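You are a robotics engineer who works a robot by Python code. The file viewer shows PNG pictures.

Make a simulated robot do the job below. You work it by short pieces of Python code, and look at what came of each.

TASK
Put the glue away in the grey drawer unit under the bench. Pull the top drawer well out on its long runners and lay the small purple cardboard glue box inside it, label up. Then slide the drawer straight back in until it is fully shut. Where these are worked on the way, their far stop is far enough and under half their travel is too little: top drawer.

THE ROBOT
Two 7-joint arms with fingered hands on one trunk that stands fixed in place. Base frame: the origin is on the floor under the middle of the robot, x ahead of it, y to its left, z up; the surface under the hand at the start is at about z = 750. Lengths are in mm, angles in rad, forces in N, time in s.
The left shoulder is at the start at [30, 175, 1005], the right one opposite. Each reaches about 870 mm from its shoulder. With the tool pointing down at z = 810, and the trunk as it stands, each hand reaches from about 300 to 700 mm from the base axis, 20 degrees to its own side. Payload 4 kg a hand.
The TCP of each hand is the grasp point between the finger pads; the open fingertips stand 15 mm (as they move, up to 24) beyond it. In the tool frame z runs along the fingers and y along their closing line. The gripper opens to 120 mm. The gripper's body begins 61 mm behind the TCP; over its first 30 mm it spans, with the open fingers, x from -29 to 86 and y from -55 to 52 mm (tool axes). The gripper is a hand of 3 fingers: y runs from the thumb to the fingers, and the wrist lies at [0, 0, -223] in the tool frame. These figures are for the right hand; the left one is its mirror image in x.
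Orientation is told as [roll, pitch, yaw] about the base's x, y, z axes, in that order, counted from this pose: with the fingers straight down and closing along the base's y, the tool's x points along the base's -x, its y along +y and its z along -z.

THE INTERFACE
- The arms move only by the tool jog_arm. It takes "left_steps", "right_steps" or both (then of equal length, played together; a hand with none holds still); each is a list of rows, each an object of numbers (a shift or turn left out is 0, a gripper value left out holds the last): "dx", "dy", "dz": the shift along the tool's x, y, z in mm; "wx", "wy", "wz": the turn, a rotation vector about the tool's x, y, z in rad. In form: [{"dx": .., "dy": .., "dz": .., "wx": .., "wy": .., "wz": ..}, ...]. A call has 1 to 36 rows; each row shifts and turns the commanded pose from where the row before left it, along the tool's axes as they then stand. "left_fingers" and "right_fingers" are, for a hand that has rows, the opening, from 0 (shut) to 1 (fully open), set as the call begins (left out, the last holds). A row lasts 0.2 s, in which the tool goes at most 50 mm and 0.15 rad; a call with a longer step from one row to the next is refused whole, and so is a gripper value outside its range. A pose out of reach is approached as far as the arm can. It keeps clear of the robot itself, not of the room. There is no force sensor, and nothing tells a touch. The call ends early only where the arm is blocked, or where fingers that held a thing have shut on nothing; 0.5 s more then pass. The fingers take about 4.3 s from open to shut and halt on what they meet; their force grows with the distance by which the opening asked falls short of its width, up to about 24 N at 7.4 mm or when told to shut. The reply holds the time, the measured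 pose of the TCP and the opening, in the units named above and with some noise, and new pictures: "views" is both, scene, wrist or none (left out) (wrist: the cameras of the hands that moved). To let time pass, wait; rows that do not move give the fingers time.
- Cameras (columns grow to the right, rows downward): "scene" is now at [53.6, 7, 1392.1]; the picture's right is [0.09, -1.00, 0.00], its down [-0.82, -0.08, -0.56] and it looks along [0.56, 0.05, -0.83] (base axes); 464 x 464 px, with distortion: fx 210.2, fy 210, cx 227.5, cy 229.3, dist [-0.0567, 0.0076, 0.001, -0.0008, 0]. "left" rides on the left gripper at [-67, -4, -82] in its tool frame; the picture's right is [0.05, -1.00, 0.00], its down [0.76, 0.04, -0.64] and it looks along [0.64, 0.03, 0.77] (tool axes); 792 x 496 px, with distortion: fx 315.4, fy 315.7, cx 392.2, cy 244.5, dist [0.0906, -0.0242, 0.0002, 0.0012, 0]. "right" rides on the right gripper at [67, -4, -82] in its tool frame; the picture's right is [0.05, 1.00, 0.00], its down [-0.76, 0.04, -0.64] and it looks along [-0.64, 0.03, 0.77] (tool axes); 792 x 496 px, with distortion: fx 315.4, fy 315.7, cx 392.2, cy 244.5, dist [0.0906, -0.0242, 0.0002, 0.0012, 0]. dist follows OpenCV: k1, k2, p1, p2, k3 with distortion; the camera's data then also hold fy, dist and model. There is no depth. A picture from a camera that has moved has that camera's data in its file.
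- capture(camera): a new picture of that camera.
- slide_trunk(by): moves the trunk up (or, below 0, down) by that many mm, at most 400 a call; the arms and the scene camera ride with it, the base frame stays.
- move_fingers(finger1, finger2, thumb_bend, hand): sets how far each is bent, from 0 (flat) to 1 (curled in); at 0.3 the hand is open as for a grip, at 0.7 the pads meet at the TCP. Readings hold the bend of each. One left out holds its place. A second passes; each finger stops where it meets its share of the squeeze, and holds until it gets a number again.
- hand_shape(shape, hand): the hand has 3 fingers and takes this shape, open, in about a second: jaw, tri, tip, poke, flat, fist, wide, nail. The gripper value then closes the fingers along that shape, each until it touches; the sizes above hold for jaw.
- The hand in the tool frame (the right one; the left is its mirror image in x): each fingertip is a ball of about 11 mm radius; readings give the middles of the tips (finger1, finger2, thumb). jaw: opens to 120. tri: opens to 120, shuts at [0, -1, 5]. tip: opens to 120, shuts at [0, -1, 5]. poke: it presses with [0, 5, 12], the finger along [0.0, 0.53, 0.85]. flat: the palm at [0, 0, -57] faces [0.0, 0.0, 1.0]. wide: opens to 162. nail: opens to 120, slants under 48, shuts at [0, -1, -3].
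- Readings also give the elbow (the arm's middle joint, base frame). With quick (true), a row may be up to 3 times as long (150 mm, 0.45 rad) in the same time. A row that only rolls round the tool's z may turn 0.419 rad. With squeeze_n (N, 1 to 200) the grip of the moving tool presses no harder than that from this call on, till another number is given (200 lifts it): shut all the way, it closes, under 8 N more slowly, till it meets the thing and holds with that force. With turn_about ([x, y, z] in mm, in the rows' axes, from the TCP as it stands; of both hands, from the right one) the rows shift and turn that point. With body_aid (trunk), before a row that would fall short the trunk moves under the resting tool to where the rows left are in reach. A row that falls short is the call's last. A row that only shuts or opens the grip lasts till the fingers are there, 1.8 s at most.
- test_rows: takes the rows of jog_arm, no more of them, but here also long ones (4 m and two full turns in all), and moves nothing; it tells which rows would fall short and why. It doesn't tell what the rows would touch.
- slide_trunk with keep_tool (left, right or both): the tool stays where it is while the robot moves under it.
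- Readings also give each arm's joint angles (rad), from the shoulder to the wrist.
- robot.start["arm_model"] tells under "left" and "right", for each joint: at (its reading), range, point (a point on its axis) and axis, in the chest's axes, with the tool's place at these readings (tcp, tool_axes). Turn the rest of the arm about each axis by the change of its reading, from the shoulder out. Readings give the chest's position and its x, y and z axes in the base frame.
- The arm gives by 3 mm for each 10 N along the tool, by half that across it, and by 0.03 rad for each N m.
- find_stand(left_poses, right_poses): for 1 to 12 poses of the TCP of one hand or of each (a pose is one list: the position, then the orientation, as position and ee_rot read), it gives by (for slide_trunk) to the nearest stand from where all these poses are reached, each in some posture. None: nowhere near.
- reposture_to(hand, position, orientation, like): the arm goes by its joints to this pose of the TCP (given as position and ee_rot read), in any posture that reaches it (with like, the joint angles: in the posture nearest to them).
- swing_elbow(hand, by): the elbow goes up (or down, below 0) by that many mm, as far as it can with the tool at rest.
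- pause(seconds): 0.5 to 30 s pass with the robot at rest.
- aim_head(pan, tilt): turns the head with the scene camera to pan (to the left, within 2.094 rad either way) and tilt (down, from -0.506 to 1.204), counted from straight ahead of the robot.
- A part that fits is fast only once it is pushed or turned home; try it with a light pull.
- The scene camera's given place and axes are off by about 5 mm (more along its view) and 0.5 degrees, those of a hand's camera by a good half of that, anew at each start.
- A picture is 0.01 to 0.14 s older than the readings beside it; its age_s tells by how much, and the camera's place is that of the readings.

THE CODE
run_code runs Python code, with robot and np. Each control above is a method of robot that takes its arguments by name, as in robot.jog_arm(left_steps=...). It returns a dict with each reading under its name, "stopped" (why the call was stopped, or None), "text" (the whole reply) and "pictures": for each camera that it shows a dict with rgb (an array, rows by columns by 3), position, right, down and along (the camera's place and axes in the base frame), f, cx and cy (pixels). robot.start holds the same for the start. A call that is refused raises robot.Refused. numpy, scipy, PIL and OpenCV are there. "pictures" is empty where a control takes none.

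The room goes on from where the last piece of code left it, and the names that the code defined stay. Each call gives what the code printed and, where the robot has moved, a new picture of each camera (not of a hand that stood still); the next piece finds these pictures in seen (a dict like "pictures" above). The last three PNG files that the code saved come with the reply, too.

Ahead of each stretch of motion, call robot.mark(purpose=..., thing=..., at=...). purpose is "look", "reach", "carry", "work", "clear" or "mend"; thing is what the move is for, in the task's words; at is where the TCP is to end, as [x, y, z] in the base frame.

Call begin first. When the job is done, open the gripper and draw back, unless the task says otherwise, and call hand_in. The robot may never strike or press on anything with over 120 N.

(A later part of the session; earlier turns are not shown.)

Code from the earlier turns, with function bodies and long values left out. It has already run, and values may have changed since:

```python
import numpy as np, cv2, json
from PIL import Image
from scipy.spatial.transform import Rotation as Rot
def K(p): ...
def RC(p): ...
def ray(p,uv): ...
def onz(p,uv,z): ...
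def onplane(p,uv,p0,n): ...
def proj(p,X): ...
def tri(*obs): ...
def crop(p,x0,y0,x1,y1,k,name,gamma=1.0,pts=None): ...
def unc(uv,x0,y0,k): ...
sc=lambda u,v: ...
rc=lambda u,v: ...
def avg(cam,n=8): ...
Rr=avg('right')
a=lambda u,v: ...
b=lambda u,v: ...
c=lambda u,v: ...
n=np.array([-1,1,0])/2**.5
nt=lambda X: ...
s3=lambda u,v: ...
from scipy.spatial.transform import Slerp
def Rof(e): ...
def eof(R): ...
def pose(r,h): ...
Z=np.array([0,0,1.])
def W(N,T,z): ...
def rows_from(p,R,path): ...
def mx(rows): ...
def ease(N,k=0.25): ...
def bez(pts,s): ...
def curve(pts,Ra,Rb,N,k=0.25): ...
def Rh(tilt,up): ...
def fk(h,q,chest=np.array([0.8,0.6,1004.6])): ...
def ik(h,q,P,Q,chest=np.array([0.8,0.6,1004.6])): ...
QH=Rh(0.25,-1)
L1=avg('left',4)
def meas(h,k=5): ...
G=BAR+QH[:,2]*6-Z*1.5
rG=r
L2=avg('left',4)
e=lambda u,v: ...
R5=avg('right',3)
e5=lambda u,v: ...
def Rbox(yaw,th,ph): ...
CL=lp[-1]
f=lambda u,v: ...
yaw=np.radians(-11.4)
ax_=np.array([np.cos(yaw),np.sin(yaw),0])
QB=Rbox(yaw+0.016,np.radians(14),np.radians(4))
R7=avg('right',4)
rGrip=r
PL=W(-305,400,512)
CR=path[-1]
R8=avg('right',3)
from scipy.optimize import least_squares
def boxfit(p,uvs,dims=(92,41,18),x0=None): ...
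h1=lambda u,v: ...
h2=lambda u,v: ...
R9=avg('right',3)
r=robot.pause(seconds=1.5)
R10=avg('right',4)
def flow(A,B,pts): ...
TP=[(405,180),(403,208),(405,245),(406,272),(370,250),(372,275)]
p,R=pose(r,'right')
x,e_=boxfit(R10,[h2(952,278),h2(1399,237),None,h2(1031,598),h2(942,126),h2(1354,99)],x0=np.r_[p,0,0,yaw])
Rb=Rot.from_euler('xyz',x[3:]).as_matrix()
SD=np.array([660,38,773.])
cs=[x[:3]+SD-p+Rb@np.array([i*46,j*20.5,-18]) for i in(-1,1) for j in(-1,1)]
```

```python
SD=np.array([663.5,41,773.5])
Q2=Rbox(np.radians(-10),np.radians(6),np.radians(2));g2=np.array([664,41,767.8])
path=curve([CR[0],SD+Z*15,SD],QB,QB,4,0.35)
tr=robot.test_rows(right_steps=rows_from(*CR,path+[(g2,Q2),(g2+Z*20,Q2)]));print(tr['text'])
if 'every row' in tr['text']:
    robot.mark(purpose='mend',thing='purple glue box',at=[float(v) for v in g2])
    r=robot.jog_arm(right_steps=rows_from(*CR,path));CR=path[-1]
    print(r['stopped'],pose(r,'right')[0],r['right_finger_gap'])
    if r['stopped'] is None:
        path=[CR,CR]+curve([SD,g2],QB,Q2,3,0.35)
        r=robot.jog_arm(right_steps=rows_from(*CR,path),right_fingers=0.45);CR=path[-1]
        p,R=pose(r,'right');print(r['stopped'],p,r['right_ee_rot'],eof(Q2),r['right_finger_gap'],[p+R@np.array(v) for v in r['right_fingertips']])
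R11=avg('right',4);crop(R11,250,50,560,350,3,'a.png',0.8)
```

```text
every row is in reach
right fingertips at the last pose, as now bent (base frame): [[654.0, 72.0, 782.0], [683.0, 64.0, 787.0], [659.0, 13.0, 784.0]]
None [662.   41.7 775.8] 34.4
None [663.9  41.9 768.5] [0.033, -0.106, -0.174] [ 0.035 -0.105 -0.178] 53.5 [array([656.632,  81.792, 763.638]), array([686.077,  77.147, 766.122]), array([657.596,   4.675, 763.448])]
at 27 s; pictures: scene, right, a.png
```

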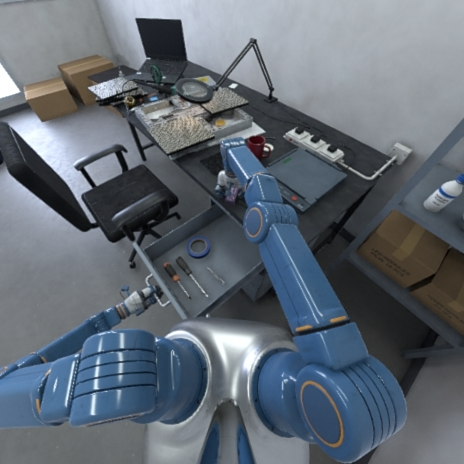

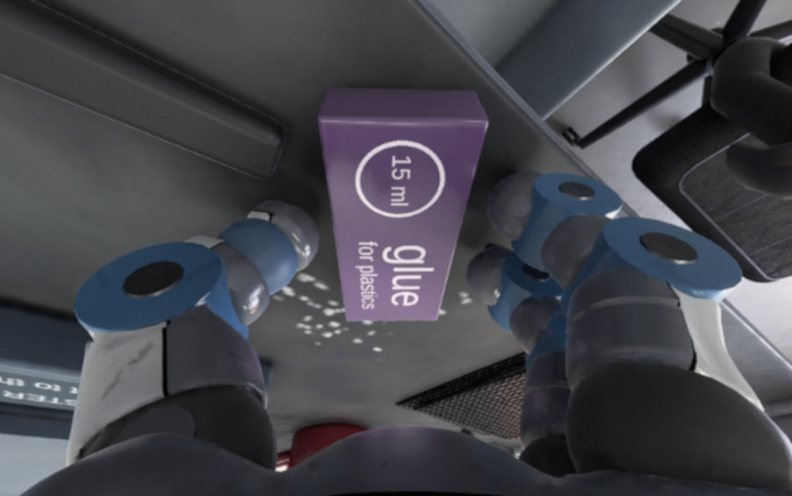

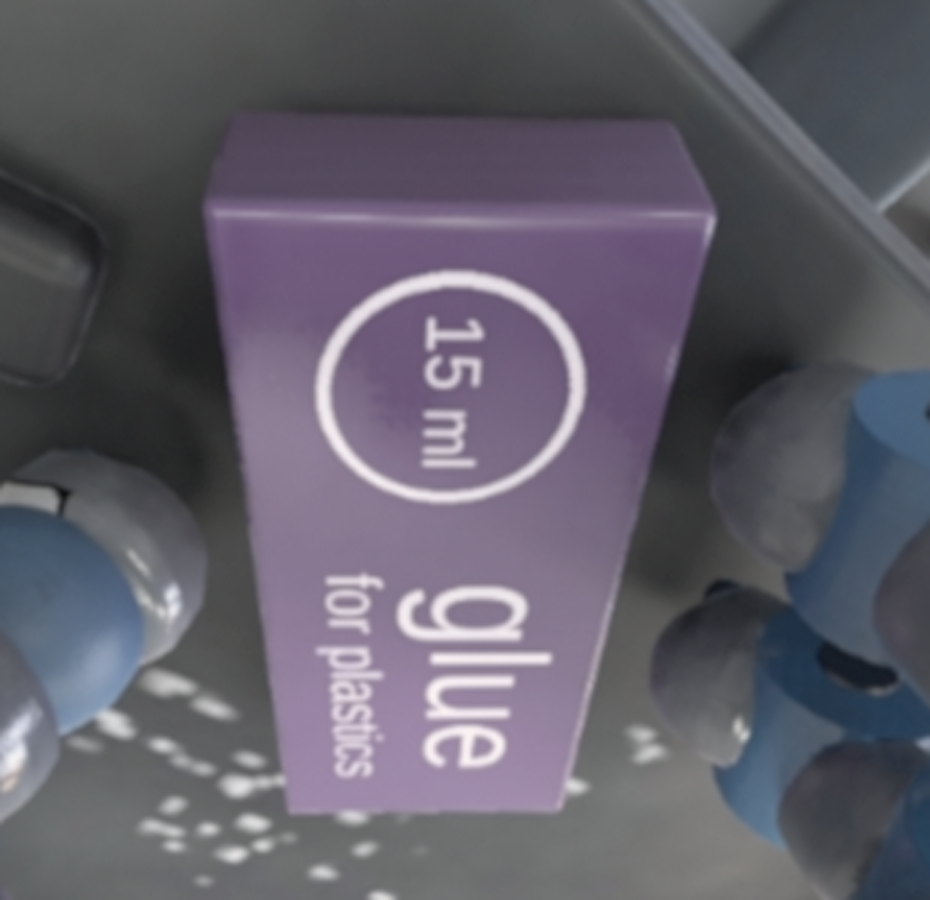

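```python
k3=lambda u,v:unc((u,v),250,50,3)
x,e_=boxfit(R11,[k3(203,207),k3(718,217),k3(562,812),k3(289,813),k3(240,113),k3(670,122)],x0=np.r_[p,0,0,yaw]);print(x[:3],np.degrees(x[3:]),e_)
BX=x.copy()
g3=g2-Z*1.5
path=[(g3,Q2)]*2
rows=rows_from(*CR,path);rows[1]={'dz':0}
r=robot.jog_arm(right_steps=rows+[{'dz':0}]*3,right_fingers=0.0,squeeze_n=10);CR=path[-1]
pG,RG=pose(r,'right');rGrip=r;print(r['time'],r['stopped'],pG,r['right_finger_gap'],r['right_fingertips'],[pG+RG@np.array(v) for v in r['right_fingertips']])
R12=avg('right',3)
if r['stopped'] is None and 30<r['right_finger_gap']<41:
    robot.mark(purpose='carry',thing='purple glue box',at=[float(v) for v in PL])
    path=[(g3+Z*z-ax_*x_,Q2) for z,x_ in[(7,0),(21,2),(34,9)]]
    r=robot.jog_arm(right_steps=rows_from(*CR,path));CR=path[-1]
    print(r['stopped'],pose(r,'right')[0],CR[0],r['right_finger_gap'],r['right_fingertips'])
R13=avg('right',3)
TP=[(402,165),(402,198),(403,255),(404,295),(366,252),(368,295)]
print(flow(R12,R13,TP))
Image.fromarray(np.hstack([R12['rgb'][50:350,250:560],R13['rgb'][50:350,250:560]])).resize((1550,750),Image.BICUBIC).save('a.png')
```

```text
[669.362  43.373 769.252] [ 0.532 -0.33  -8.642] 2.394293391069084
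29.1 None [661.9  41.7 767.9] 37.4 [[14.7, 27.0, 4.1], [-14.7, 27.4, 3.8], [0.3, -31.8, 3.0]] [array([652.525,  70.868, 763.078]), array([681.367,  66.195, 766.381]), array([656.507,  10.458, 764.001])]
None [654.3  45.  800.2] [655.178  42.779 800.3  ] 37.2 [[14.7, 27.0, 4.9], [-14.7, 27.4, 3.8], [0.3, -31.8, 3.0]]
[[0.863 0.024]
 [0.696 0.026]
 [0.506 0.008]
 [0.367 0.033]
 [0.543 0.068]
 [0.435 0.063]]
at 30 s; pictures: scene, right, a.png
```

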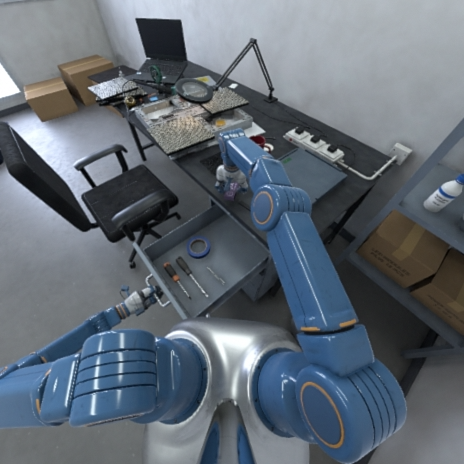

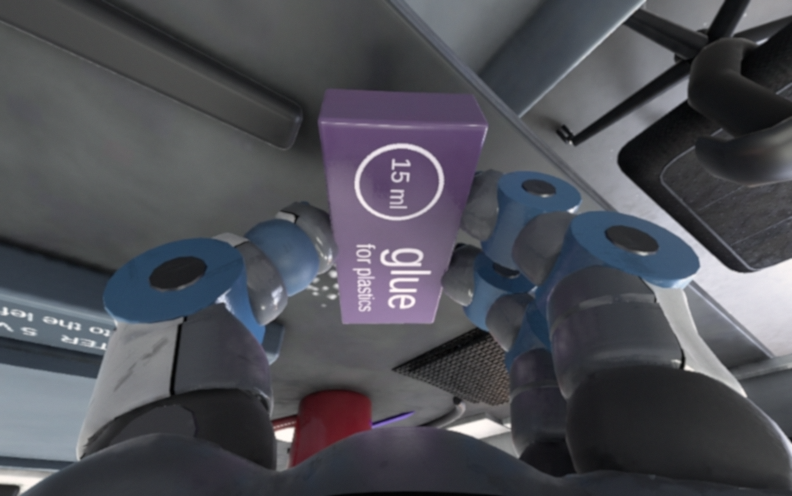

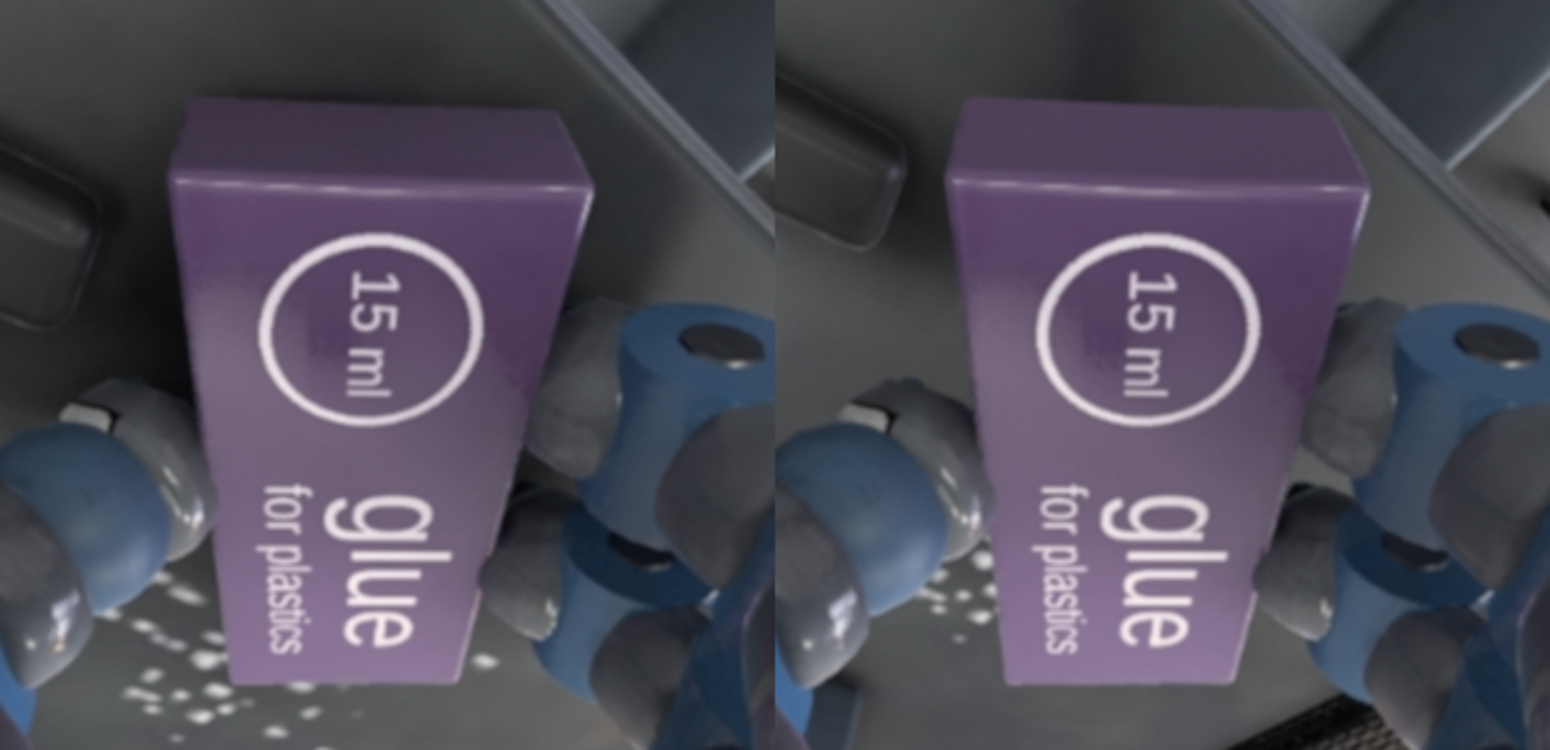

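```python
p,R=pose(r,'right')
x,e_=boxfit(R13,[h2(945,179),h2(1371,190),h2(1236,683),h2(1008,685),h2(966,98),h2(1331,111)],x0=np.r_[p,0,0,yaw]);print(x[:3],np.degrees(x[3:]),e_)
Rb=Rot.from_euler('xyz',x[3:]).as_matrix()
BT=np.array([R.T@(x[:3]+Rb@np.array([i*46,j*20.5,-18.5])-p) for i in(-1,1) for j in(-1,1)])
Q3=Rot.from_euler('z',np.radians(-45)-x[5]).as_matrix()@Q2
PL=W(-296,385,513)
N=15
sl=Slerp([0,1],Rot.from_matrix([Q2,Q3]))
cp=[CR[0],W(-270,430,835),W(-275,385,770),PL+Z*55]
path=[(bez(cp,u),sl(min(1,u*1.15)).as_matrix()) for u in ease(N,0.3)]
rows=rows_from(*CR,path);print(mx(rows))
q=r['right_joint angles']
for P_,Q_ in path+[(PL,Q3)]:
    q,e_,pts=ik('right',q,P_,Q_)
    cs=np.array([nt(P_+Q_@v) for v in BT])
    print(nt(P_).round(),cs[:,0].min().round(),cs[:,2].min().round(),'elbow',nt(pts[3]).round(),'wrist',nt(pts[5]).round(),q.round(2))
print(robot.test_rows(right_steps=rows_from(*CR,path+[(PL-Z*15,Q3)]))['text'])
```

```text
[661.728  45.12  799.689] [-0.749 -0.416 -9.422] 1.3862778450017856
(np.float64(38.25021267618283), np.float64(0.06072824467112967))
[-426.  491.  802.] -481.0 782.0 elbow [-304.  185. 1072.] wrist [-411.  471. 1023.] [-0.32  1.37  0.05  0.61 -0.44  1.2  -0.9 ]
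[-407.  483.  805.] -462.0 786.0 elbow [-302.  177. 1102.] wrist [-391.  464. 1027.] [-0.35  1.28  0.04  0.8  -0.44  1.12 -0.8 ]
[-380.  471.  808.] -436.0 789.0 elbow [-295.  169. 1132.] wrist [-364.  453. 1030.] [-0.39  1.19  0.02  1.   -0.44  1.03 -0.68]
[-353.  457.  809.] -410.0 789.0 elbow [-285.  162. 1156.] wrist [-336.  440. 1030.] [-0.44  1.12 -0.    1.16 -0.44  0.96 -0.56]
[-330.  444.  805.] -387.0 785.0 elbow [-275.  158. 1172.] wrist [-312.  428. 1026.] [-0.48  1.08 -0.03  1.29 -0.44  0.89 -0.44]
[-313.  432.  796.] -370.0 776.0 elbow [-265.  156. 1181.] wrist [-294.  416. 1017.] [-0.52  1.06 -0.06  1.38 -0.44  0.83 -0.33]
[-300.  421.  782.] -357.0 762.0 elbow [-257.  157. 1185.] wrist [-280.  407. 1003.] [-0.55  1.05 -0.09  1.46 -0.44  0.77 -0.24]
[-292.  411.  763.] -348.0 743.0 elbow [-251.  161. 1182.] wrist [-271.  398.  984.] [-0.58  1.07 -0.12  1.51 -0.43  0.71 -0.16]
[-287.  402.  739.] -343.0 719.0 elbow [-246.  169. 1174.] wrist [-265.  391.  960.] [-0.59  1.1  -0.15  1.54 -0.43  0.64 -0.08]
[-285.  396.  709.] -341.0 689.0 elbow [-242.  179. 1160.] wrist [-263.  385.  930.] [-0.6   1.16 -0.18  1.56 -0.42  0.58 -0.01]
[-286.  390.  674.] -341.0 654.0 elbow [-239.  191. 1137.] wrist [-264.  382.  895.] [-0.6   1.23 -0.21  1.54 -0.41  0.52  0.05]
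[-289.  387.  636.] -343.0 616.0 elbow [-239.  202. 1109.] wrist [-266.  379.  857.] [-0.58  1.32 -0.23  1.5  -0.4   0.47  0.09]
[-293.  385.  601.] -346.0 582.0 elbow [-241.  210. 1081.] wrist [-269.  378.  823.] [-0.56  1.41 -0.24  1.44 -0.4   0.43  0.09]
[-295.  385.  577.] -349.0 557.0 elbow [-242.  214. 1059.] wrist [-272.  377.  798.] [-0.54  1.47 -0.24  1.39 -0.41  0.41  0.09]
[-296.  385.  568.] -349.0 548.0 elbow [-243.  215. 1051.] wrist [-273.  377.  789.] [-0.53  1.5  -0.24  1.37 -0.41  0.41  0.09]
[-296.  385.  513.] -349.0 493.0 elbow [-242.  218.  998.] wrist [-273.  377.  734.] [-0.49  1.65 -0.24  1.23 -0.41  0.4   0.09]
every row is in reach
right fingertips at the last pose, as now bent (base frame): [[491.0, 93.0, 493.0], [512.0, 72.0, 497.0], [460.0, 42.0, 494.0]]
at 30 s; pictures: scene
```

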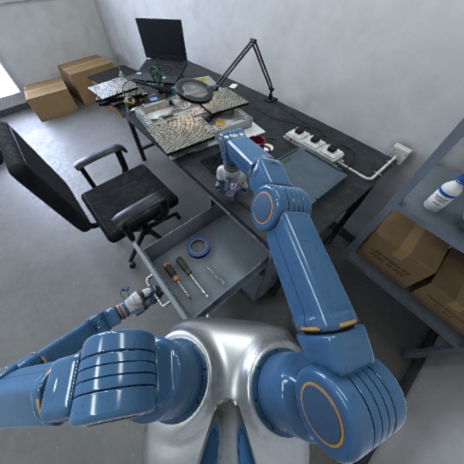

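```python
robot.mark(purpose='carry',thing='purple glue box',at=[float(v) for v in PL])
r=robot.jog_arm(right_steps=rows);CR=path[-1]
print(r['text'],nt(pose(r,'right')[0]),nt(CL[0])-nt(pose(r,'left')[0]))
R14=avg('right',6);print(flow(R13,R14,TP))
crop(R14,0,0,792,496,2,'a.png',0.7)
```

```text
time: 33.5
left_position: [294.5, 308.7, 576.0]
left_ee_rot: [-1.322, 0.001, 0.785]
left_finger_gap: 0.9
left_shape: jaw
left_bend: [0.73, 0.74, 0.74]
left_fingertips: [[-15.6, 5.1, 6.0], [13.9, 5.6, 5.5], [0.3, -8.0, 0.9]]
left_joint angles: [1.878, 1.55, 0.716, 1.669, 0.101, 0.759, 0.545]
left_elbow: [-49.8, 472.9, 874.9]
right_position: [480.0, 64.1, 570.4]
right_ee_rot: [0.032, -0.105, -0.793]
right_finger_gap: 38.0
right_shape: jaw
right_bend: [0.6, 0.59, 0.57]
right_fingertips: [[14.6, 26.4, 4.7], [-14.7, 27.4, 3.8], [0.3, -31.8, 3.0]]
right_joint angles: [-0.534, 1.494, -0.243, 1.375, -0.4, 0.412, 0.084]
right_elbow: [322.0, -17.0, 1053.5]
right joints allow a turn about the tool's z of: [4.014, -3.491]
trunk travel left (down, up): [-67.0, 473.0]
chest position: [1.3, -0.0, 1005.4]
chest axes: [[1.0, 0.0001, -0.0009], [-0.0001, 1.0, -0.0005], [0.0009, 0.0005, 1.0]]
head pan, tilt: [0.094, 0.972] [-294.086  384.737  570.4  ] [-0.354 -1.027  0.516]
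[[  -0.609    2.413]
 [  -0.985    1.914]
 [  -0.349    0.686]
 [-111.109  -95.532]
 [  -0.302    0.528]
 [  54.559  -69.594]]
at 33 s; pictures: scene, right, a.png
```

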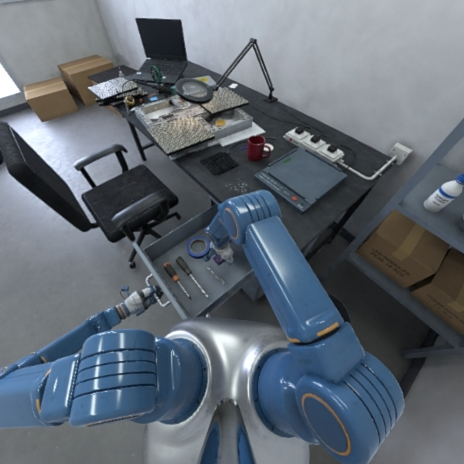

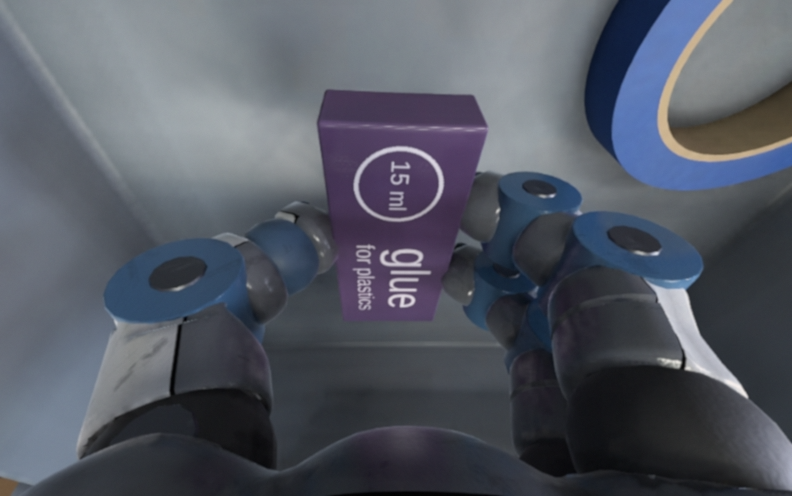

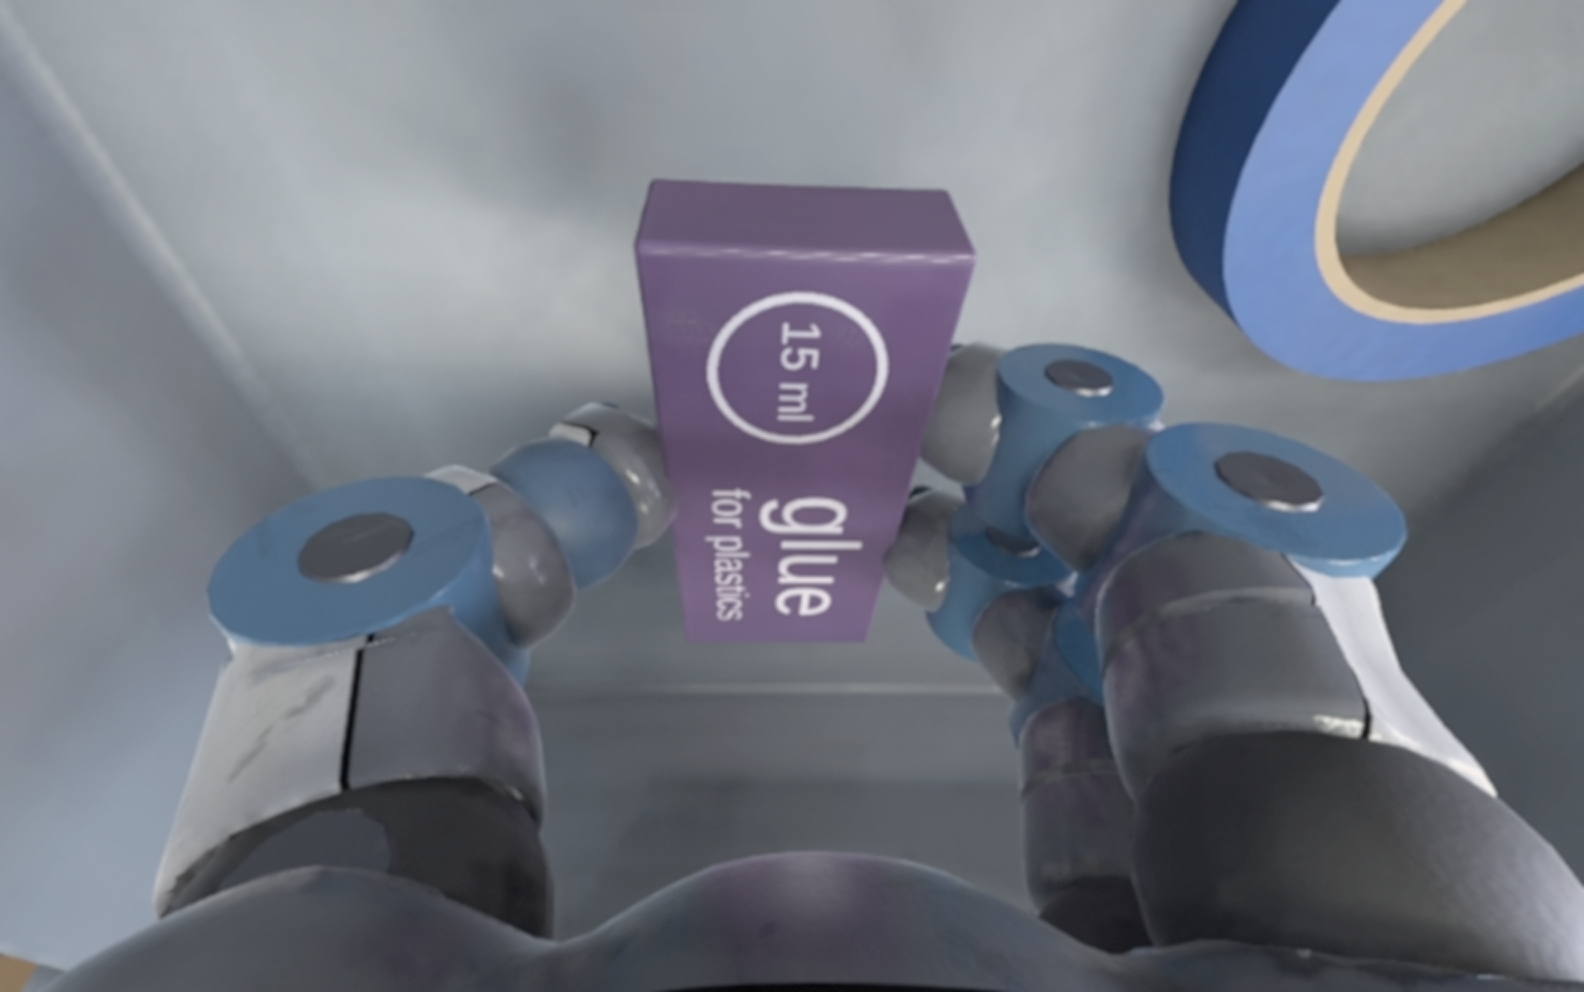

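```python
for z in(480,485,490,495,500):
    print(z,[nt(onz(R14,rc(*q),z)).round(1)[:2] for q in[(40,92),(300,455),(1530,425),(1450,497),(780,689)]],nt(onz(R5,unc((425,405),396,0,3),z))[1])
# tape: circle fits over two views
def circ(obs,x0):
    def fn(x):
        return np.concatenate([[np.linalg.norm(onz(P_,u,x[2]+dz*x[4])[:2]-x[:2])-x[3] for u in us] for P_,us,dz in obs])
    so=least_squares(fn,x0);return so.x,np.abs(so.fun).max()
r5=lambda u,v:unc((u,v),396,0,3)
obs=[(R14,[rc(*q) for q in[(1340,2),(1275,110),(1224,265),(1270,355),(1365,381),(1480,366),(1582,333)]],0),
     (R14,[rc(*q) for q in[(1237,2),(1190,100),(1170,195),(1185,262)]],-1),
     (R5,[r5(*q) for q in[(467,155),(495,232),(556,253),(650,213),(720,120),(742,30),(500,55)]],0)]
print(circ(obs,np.r_[W(-256,523,0)[:2],512,48,19]))
p,R=pose(r,'right')
x,e_=boxfit(R14,[rc(636,246),rc(977,257),rc(866,641),rc(686,641),rc(652,179),rc(947,191)],x0=np.r_[p,0,0,-.785]);print(x[:3]-p,np.degrees(x[3:]),e_)
S6=avg('scene',8);crop(S6,150,200,270,310,9,'a.png',0.7)
```

```text
480 [array([-272.7,  231.1]), array([-376.1,  232. ]), array([-353.1,  635.2]), array([-387.5,  637.1]), array([-546.2,  398.3])] 617.4816000806369
485 [array([-271.1,  235.7]), array([-371.3,  236.6]), array([-349.1,  627.3]), array([-382.3,  629.2]), array([-536.2,  397.7])] 614.510280610699
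490 [array([-269.5,  240.3]), array([-366.5,  241.1]), array([-345. ,  619.5]), array([-377.2,  621.3]), array([-526.2,  397.2])] 611.5389611407612
495 [array([-267.9,  244.9]), array([-361.7,  245.7]), array([-340.9,  611.7]), array([-372. ,  613.4]), array([-516.2,  396.6])] 608.5676416708234
500 [array([-266.3,  249.5]), array([-356.9,  250.3]), array([-336.8,  603.8]), array([-366.9,  605.5]), array([-506.1,  396.1])] 605.5963222008854
(array([546.68 , 190.055, 521.298,  55.469,  21.917]), np.float64(5.233532979620492))
[ 6.659 -3.628 -2.129] [ -0.361   0.928 -45.075] 0.9740051121569877
at 33 s; pictures: a.png
```

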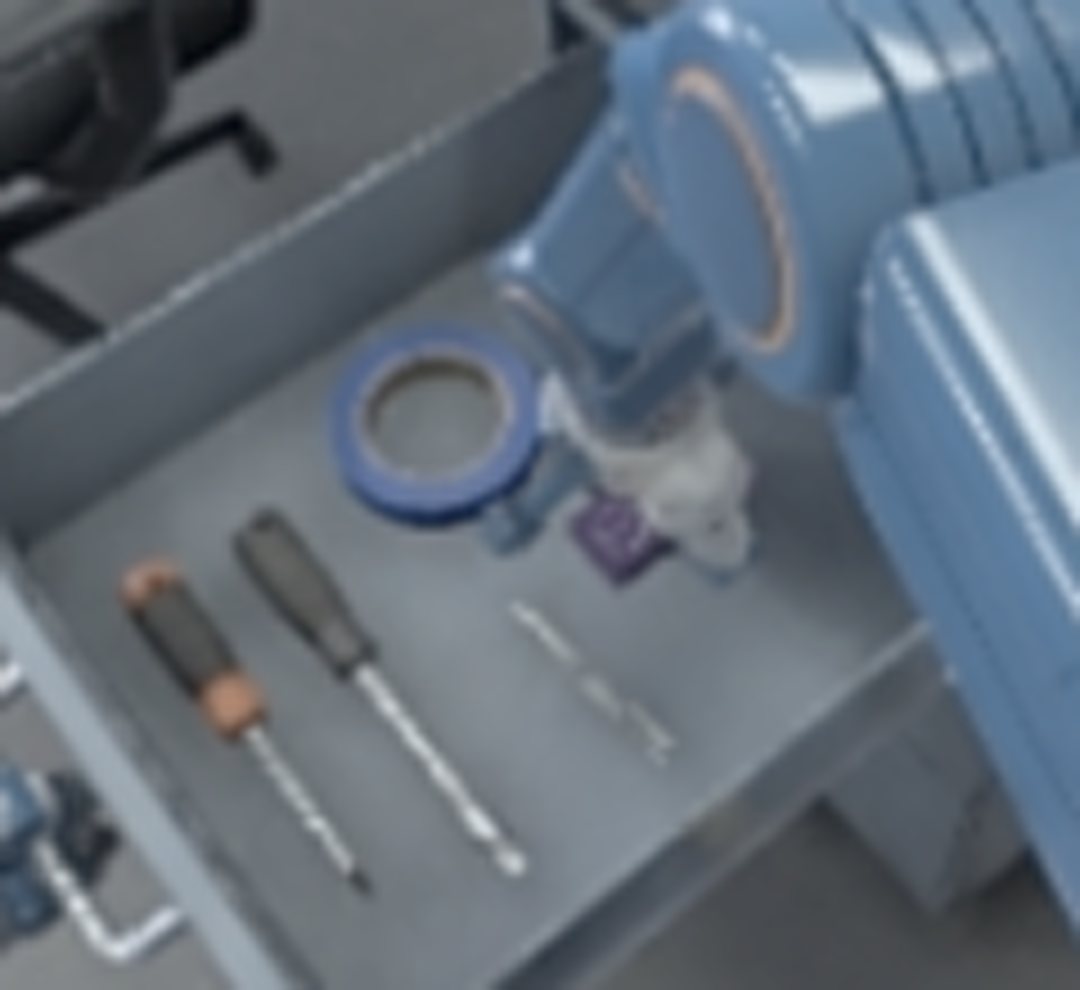

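```python
PL=W(-299,385,515.5)
path=curve([CR[0],PL],Q3,Q3,5,0.4)
robot.mark(purpose='carry',thing='purple glue box',at=[float(v) for v in PL])
r=robot.jog_arm(right_steps=rows_from(*CR,path));CR=path[-1]
p,R=pose(r,'right');print(r['stopped'],nt(p),r['right_finger_gap'],r['right_ee_rot'])
R15=avg('right',6);print(flow(R14,R15,TP))
crop(R15,0,0,792,496,2,'a.png',0.7,np.vstack([proj(R15,[onz(R14,rc(*q),z) for z in(494,498,502)]) for q in[(300,455),(1450,497),(600,689),(170,280)]]))
```

```text
None [-296.631  385.161  516.3  ] 38.0 [0.032, -0.103, -0.802]
[[-0.189  0.145]
 [-0.142  0.066]
 [-0.112  0.074]
 [-0.176  0.14 ]
 [-0.037 -0.012]
 [-0.15  -0.064]]
at 35 s; pictures: scene, right, a.png
```

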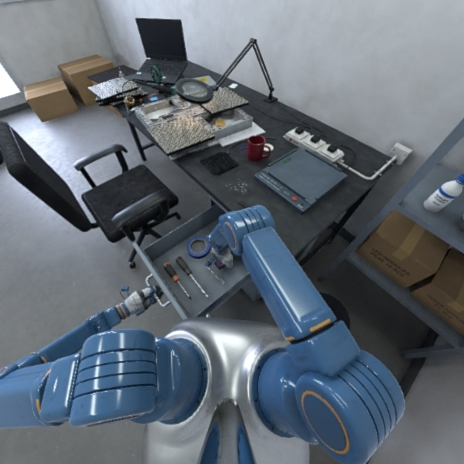

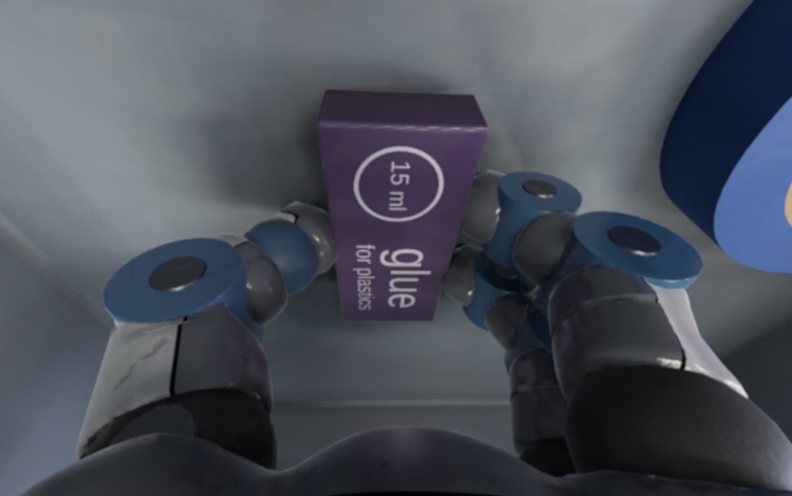

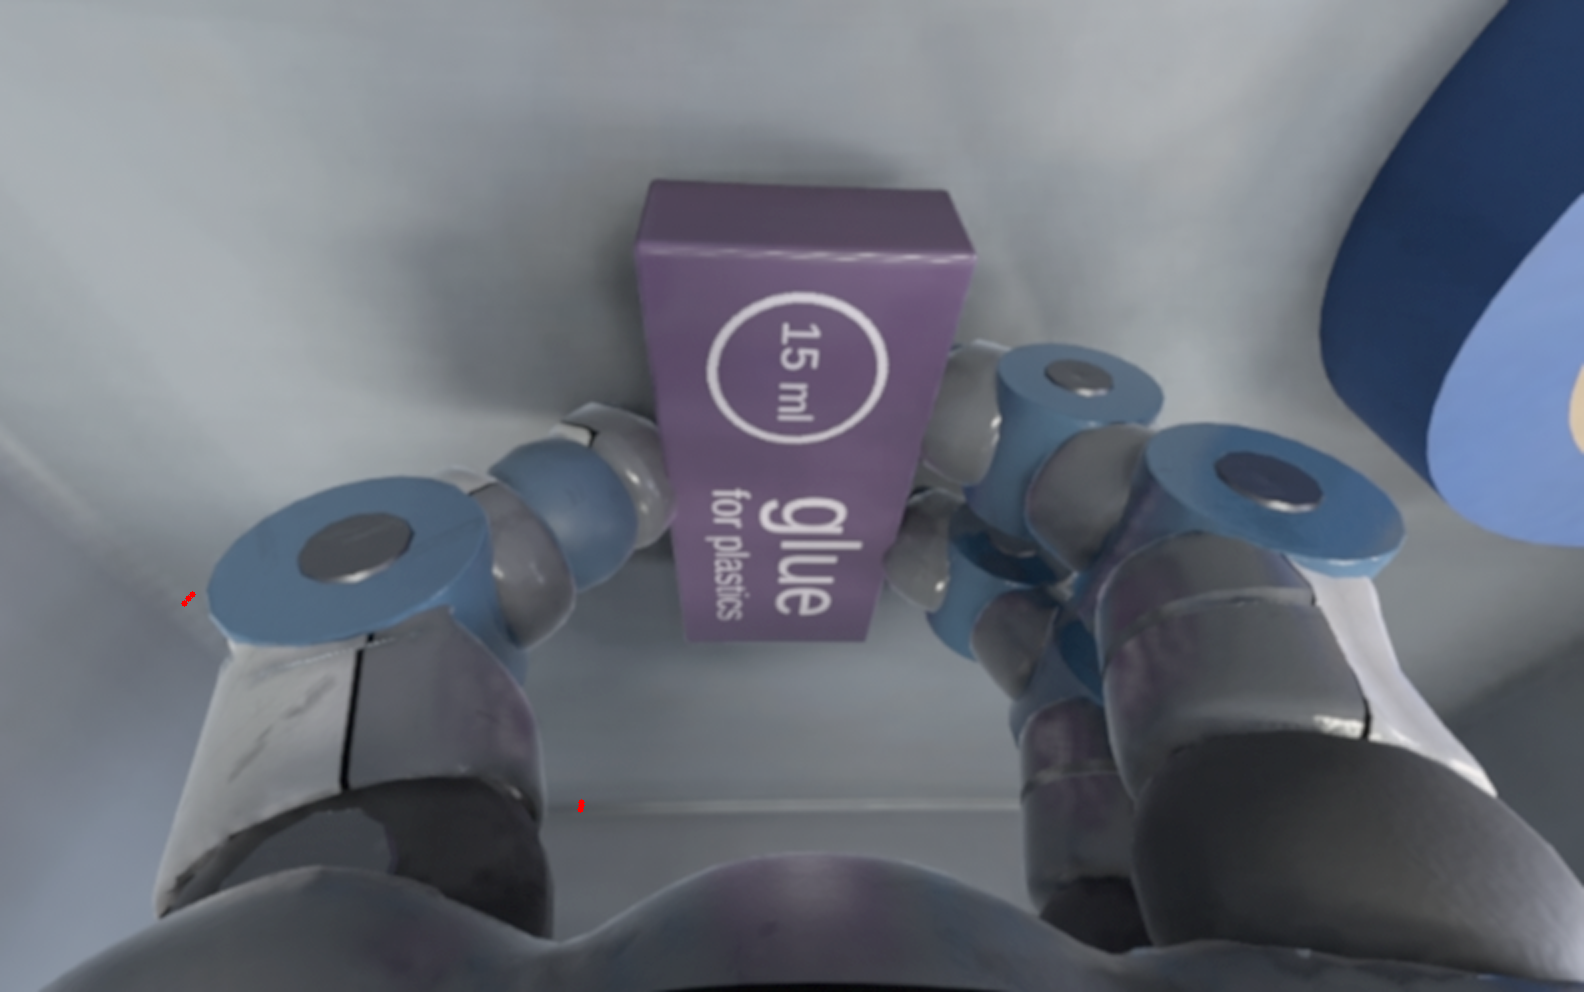

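```python
obs2=obs[:2]+[(R15,[rc(*q) for q in[(1582,196),(1500,292),(1450,375),(1428,460),(1465,518),(1575,546)]],0),
      (R15,[rc(*q) for q in[(1506,2),(1420,125),(1350,235),(1321,330),(1330,385)]],-1)]
xx,e_=circ(obs2,np.r_[W(-256,523,0)[:2],518,54,22]);print(xx,e_,xx[2]-xx[4])
x,e_=boxfit(R15,[rc(636,246),rc(977,257),rc(866,641),rc(686,641),rc(652,179),rc(947,191)],x0=np.r_[p,0,0,-.785]);print(x[:3],x[2]-18,np.degrees(x[3:]),e_)
```

```text
[544.925 190.892 523.438  55.018  24.184] 0.7981294601804123 499.25445424471707
[488.276  58.134 517.275] 499.27468048432377 [ -0.387   0.998 -45.511] 0.9641211281289372
at 35 s; pictures: none, as the robot has not moved
```

```python
P1=PL-Z*2;UP=W(-275,360,800)
path=[(P1,Q3)]*4+curve([P1,P1+Z*140,UP],Q3,Q3,10,0.3)
rows=rows_from(*CR,path);print(mx(rows),robot.test_rows(right_steps=rows)['text'][:40])
robot.mark(purpose='clear',thing='purple glue box',at=[float(v) for v in UP])
r=robot.jog_arm(right_steps=rows,right_fingers=0.55);CR=path[-1]
print(r['stopped'],nt(pose(r,'right')[0]),r['right_finger_gap'],nt(CL[0])-nt(pose(r,'left')[0]),r['left_finger_gap'])
S7=avg('scene',8);crop(S7,120,180,290,330,7,'a.png',0.7)
R16=avg('right',4);L5=avg('left',3);Image.fromarray(L5['rgb']).save('b.png')
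```

```text
(np.float64(37.24947884313462), np.float64(1.6459338525220118e-16)) every row is in reach
right fingertips a
None [-273.226  359.635  801.6  ] 64.9 [-0.354 -1.027  0.516] 0.9
at 38 s; pictures: scene, right, a.png, b.png
```

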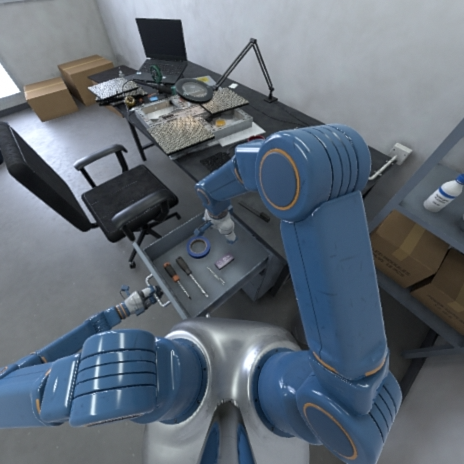

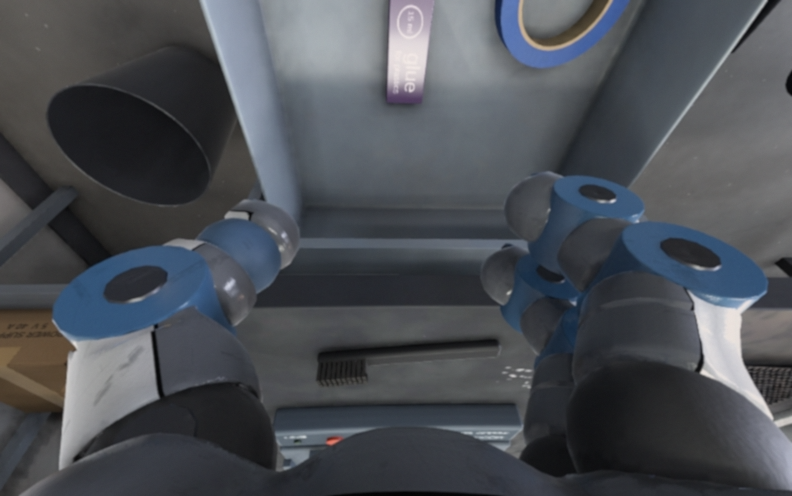

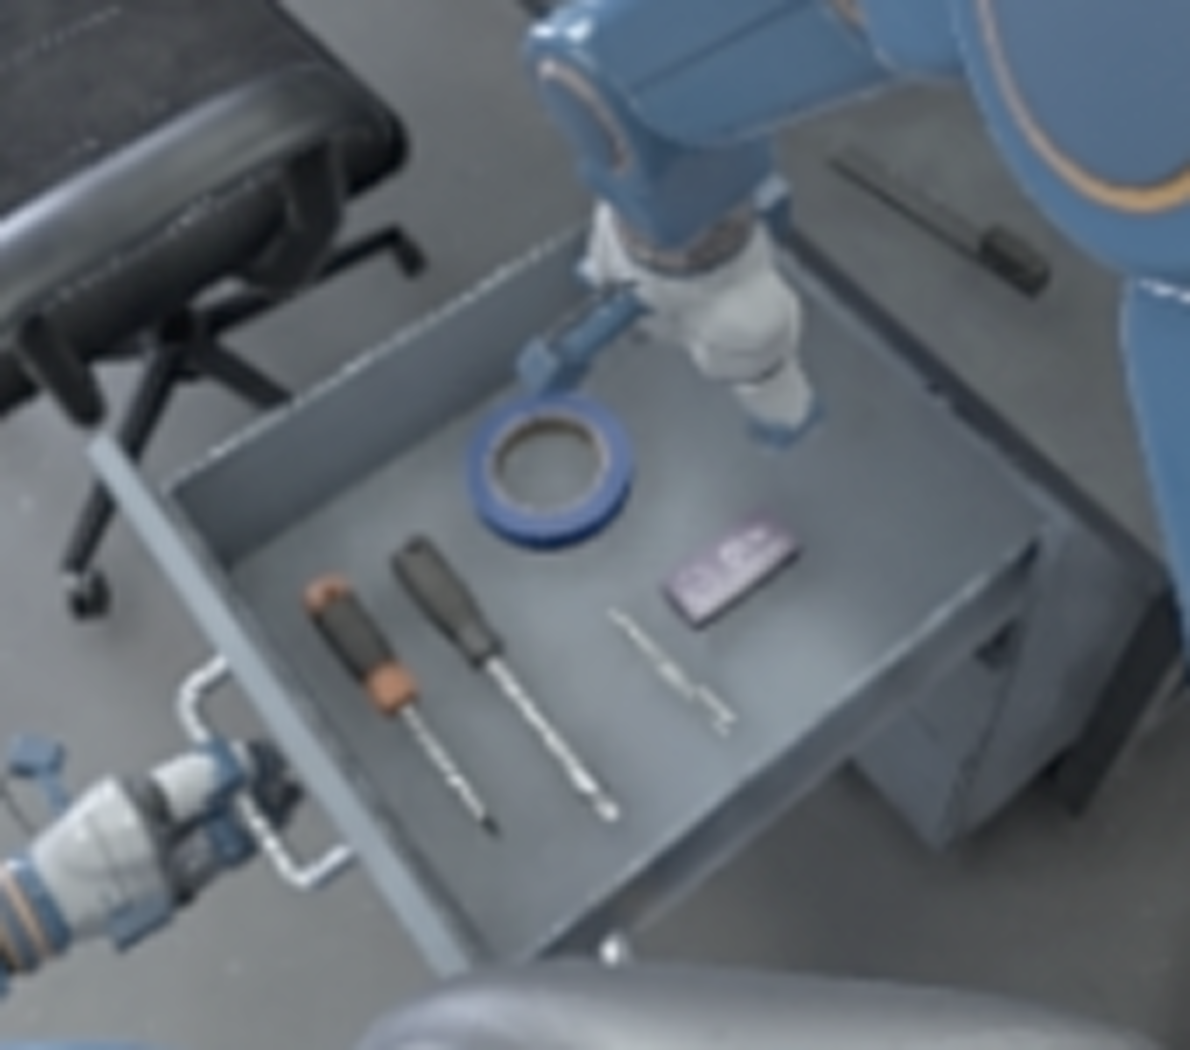

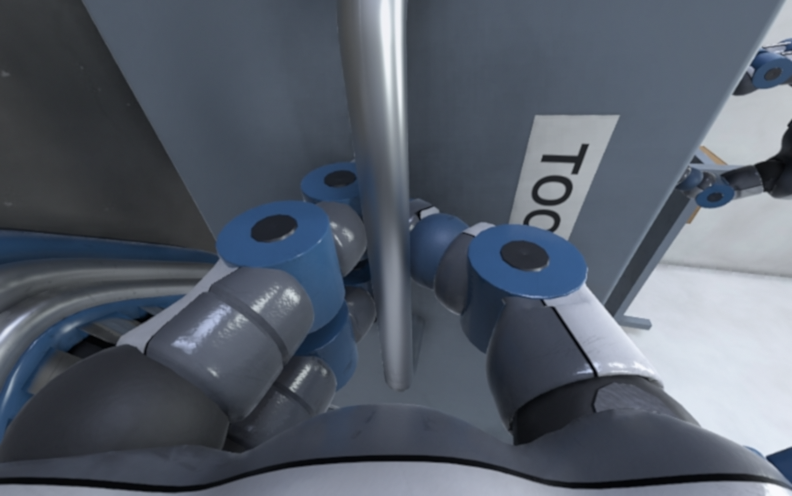

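```python
E=G-n*6
path=curve([CL[0],E],QH,QH,21,0.3)
rows=rows_from(*CL,path);tr=robot.test_rows(left_steps=rows);print(mx(rows),tr['text'])
if 'every row' in tr['text']:
    robot.mark(purpose='work',thing='top drawer',at=[float(v) for v in E])
    r=robot.jog_arm(left_steps=rows);CL=path[-1]
    print(r['stopped'],nt(pose(r,'left')[0]),nt(E),nt(pose(rG,'left')[0]),r['left_ee_rot'],r['left_finger_gap'],r['left_fingertips'],r['chest position'])
L6=avg('left',4);R17=avg('right',4)
LP=[(531,113),(612,114),(42,94),(80,95),(173,236),(142,233)]
print(flow(L2,L6,LP))
Image.fromarray(np.vstack([L2['rgb'],L6['rgb']])).save('a.png')
crop(R17,100,0,792,330,2,'b.png',0.7)
```

```text
(np.float64(23.112628250728385), np.float64(9.755047093974621e-17)) every row is in reach
left fingertips at the last pose, as now bent (base frame): [[576.0, 47.0, 571.0], [555.0, 25.0, 571.0], [565.0, 37.0, 585.0]]
None [-370.736  425.325  574.   ] [-370.313  425.5    576.516] [-366.776  426.315  577.1  ] [-1.329, 0.004, 0.783] 0.0 [[-16.2, 4.4, 5.2], [15.9, 3.8, 5.2], [0.1, -4.0, 1.0]] [0.3, -0.4, 1006.1]
[[11.578  7.106]
 [18.306  6.996]
 [-7.516  1.045]
 [-6.964  0.702]
 [-3.724  3.621]
 [-4.078  3.504]]
at 43 s; pictures: scene, left, a.png, b.png
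```

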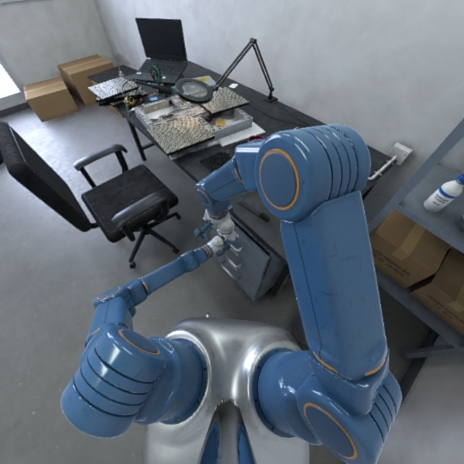

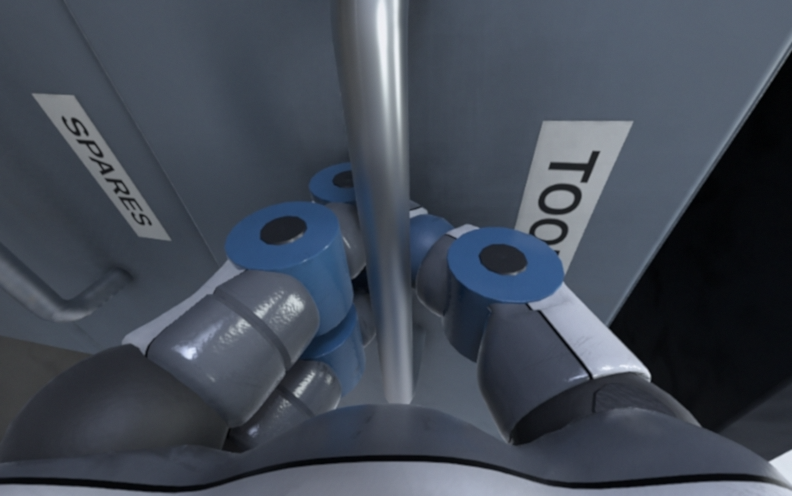

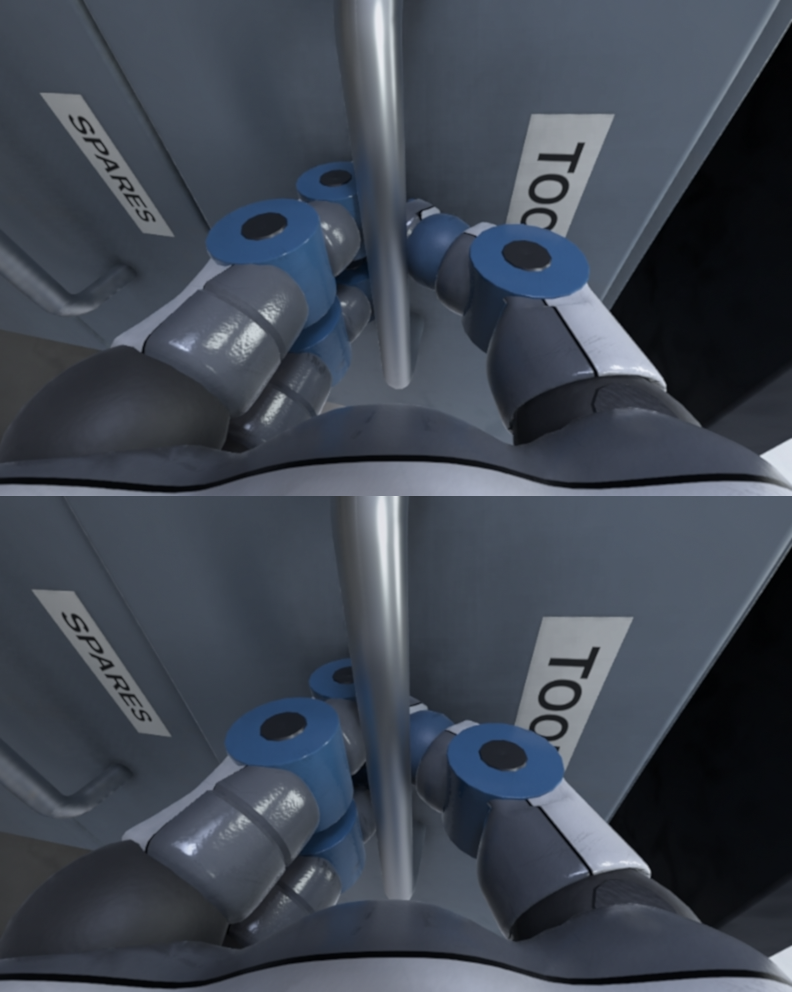

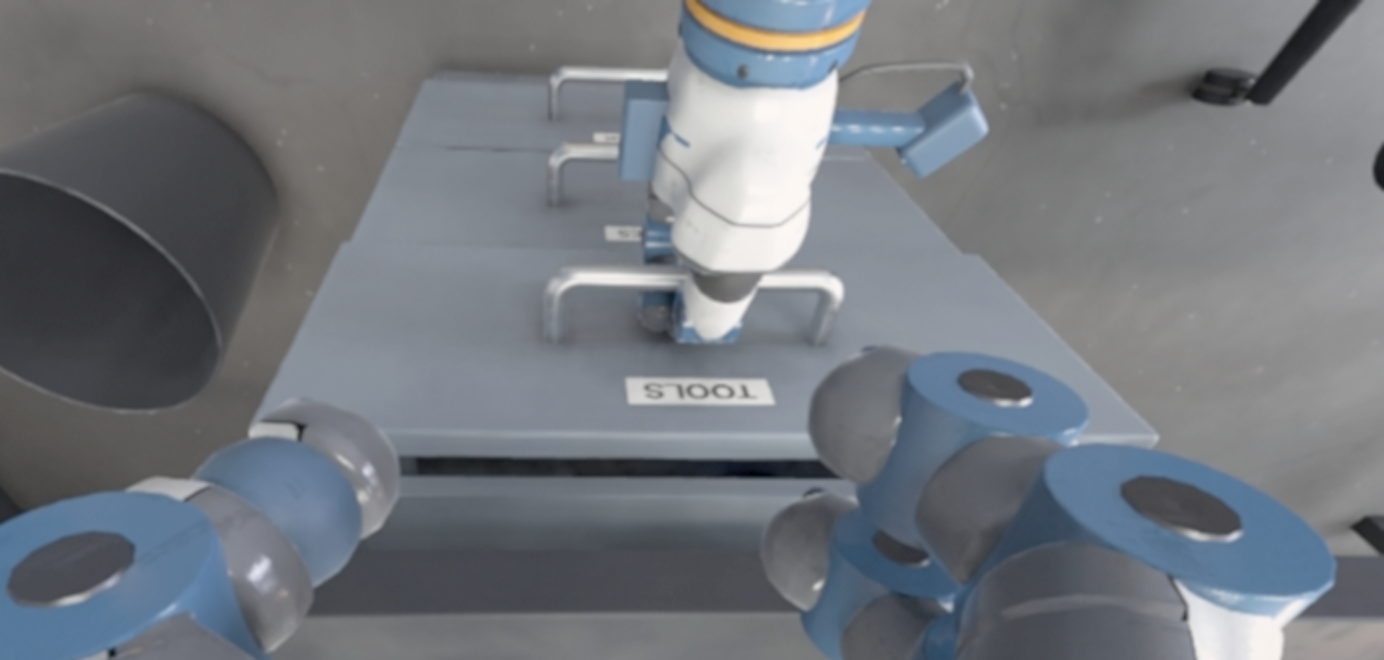

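```python
w=lambda u,v:unc((u,v),100,0,2)
print('label now',[ (nt(X),e_) for X,e_ in [tri((R17,w(767,379)),(L6,(542.5,120))),tri((R17,w(775,405)),(L6,(633.5,121)))]])
print('label start L1 at same z,t')
for uv in[(461,53.5),(507.5,52.5),(485,191),(450,189)]: print([nt(onplane(L1,uv,n*N,n)).round(1) for N in(-388,-393)])
print('label R17',[nt(onz(R17,w(*q),z)).round(1) for q,z in[((767,379),615),((775,405),635),((627,404),635),((626,377),615)]])
print('bars',nt(onz(R17,w(620,277),579.5)),[nt(onz(R17,w(595,152),z)) for z in(380,385,390)])
print('spares',[(nt(X),e_) for X,e_ in[tri((R17,w(605,241)),(L6,(170,240))),tri((R17,w(605,226)),(L6,(138,237)))]])
print('front top edges',[nt(onz(R17,w(600,v),656.5)) for v in(431,457)],'cabinet rail',nt(onz(R17,w(600,478),659)))
crop(R17,250,90,620,260,4,'b.png',0.7)
```

```text
label now [(array([-386.453,  461.697,  615.43 ]), [1.9, 1.9]), (array([-386.851,  461.137,  636.058]), [1.6, 1.6])]
label start L1 at same z,t
[array([-388. ,  462.6,  615. ]), array([-393. ,  461.7,  614.6])]
[array([-388. ,  462.4,  634.8]), array([-393. ,  461.5,  635. ])]
[array([-388. ,  394.1,  635.4]), array([-393. ,  391.2,  635.6])]
[array([-388. ,  393.7,  615.3]), array([-393. ,  390.8,  614.9])]
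label R17 [array([-387.8,  463.9,  615. ]), array([-388.5,  463.4,  635. ]), array([-388.9,  391.8,  635. ]), array([-387.7,  392.6,  615. ])]
bars [-353.461  388.985  579.5  ] [array([-364.165,  384.785,  380.   ]), array([-362.501,  384.499,  385.   ]), array([-360.837,  384.213,  390.   ])]
spares [(array([-393.593,  390.195,  447.48 ]), [2.8, 2.8]), (array([-391.431,  391.067,  430.101]), [2.4, 2.4])]
front top edges [array([-387.701,  377.69 ,  656.5  ]), array([-403.899,  378.672,  656.5  ])] cabinet rail [-415.491  379.261  659.   ]
at 43 s; pictures: b.png
```

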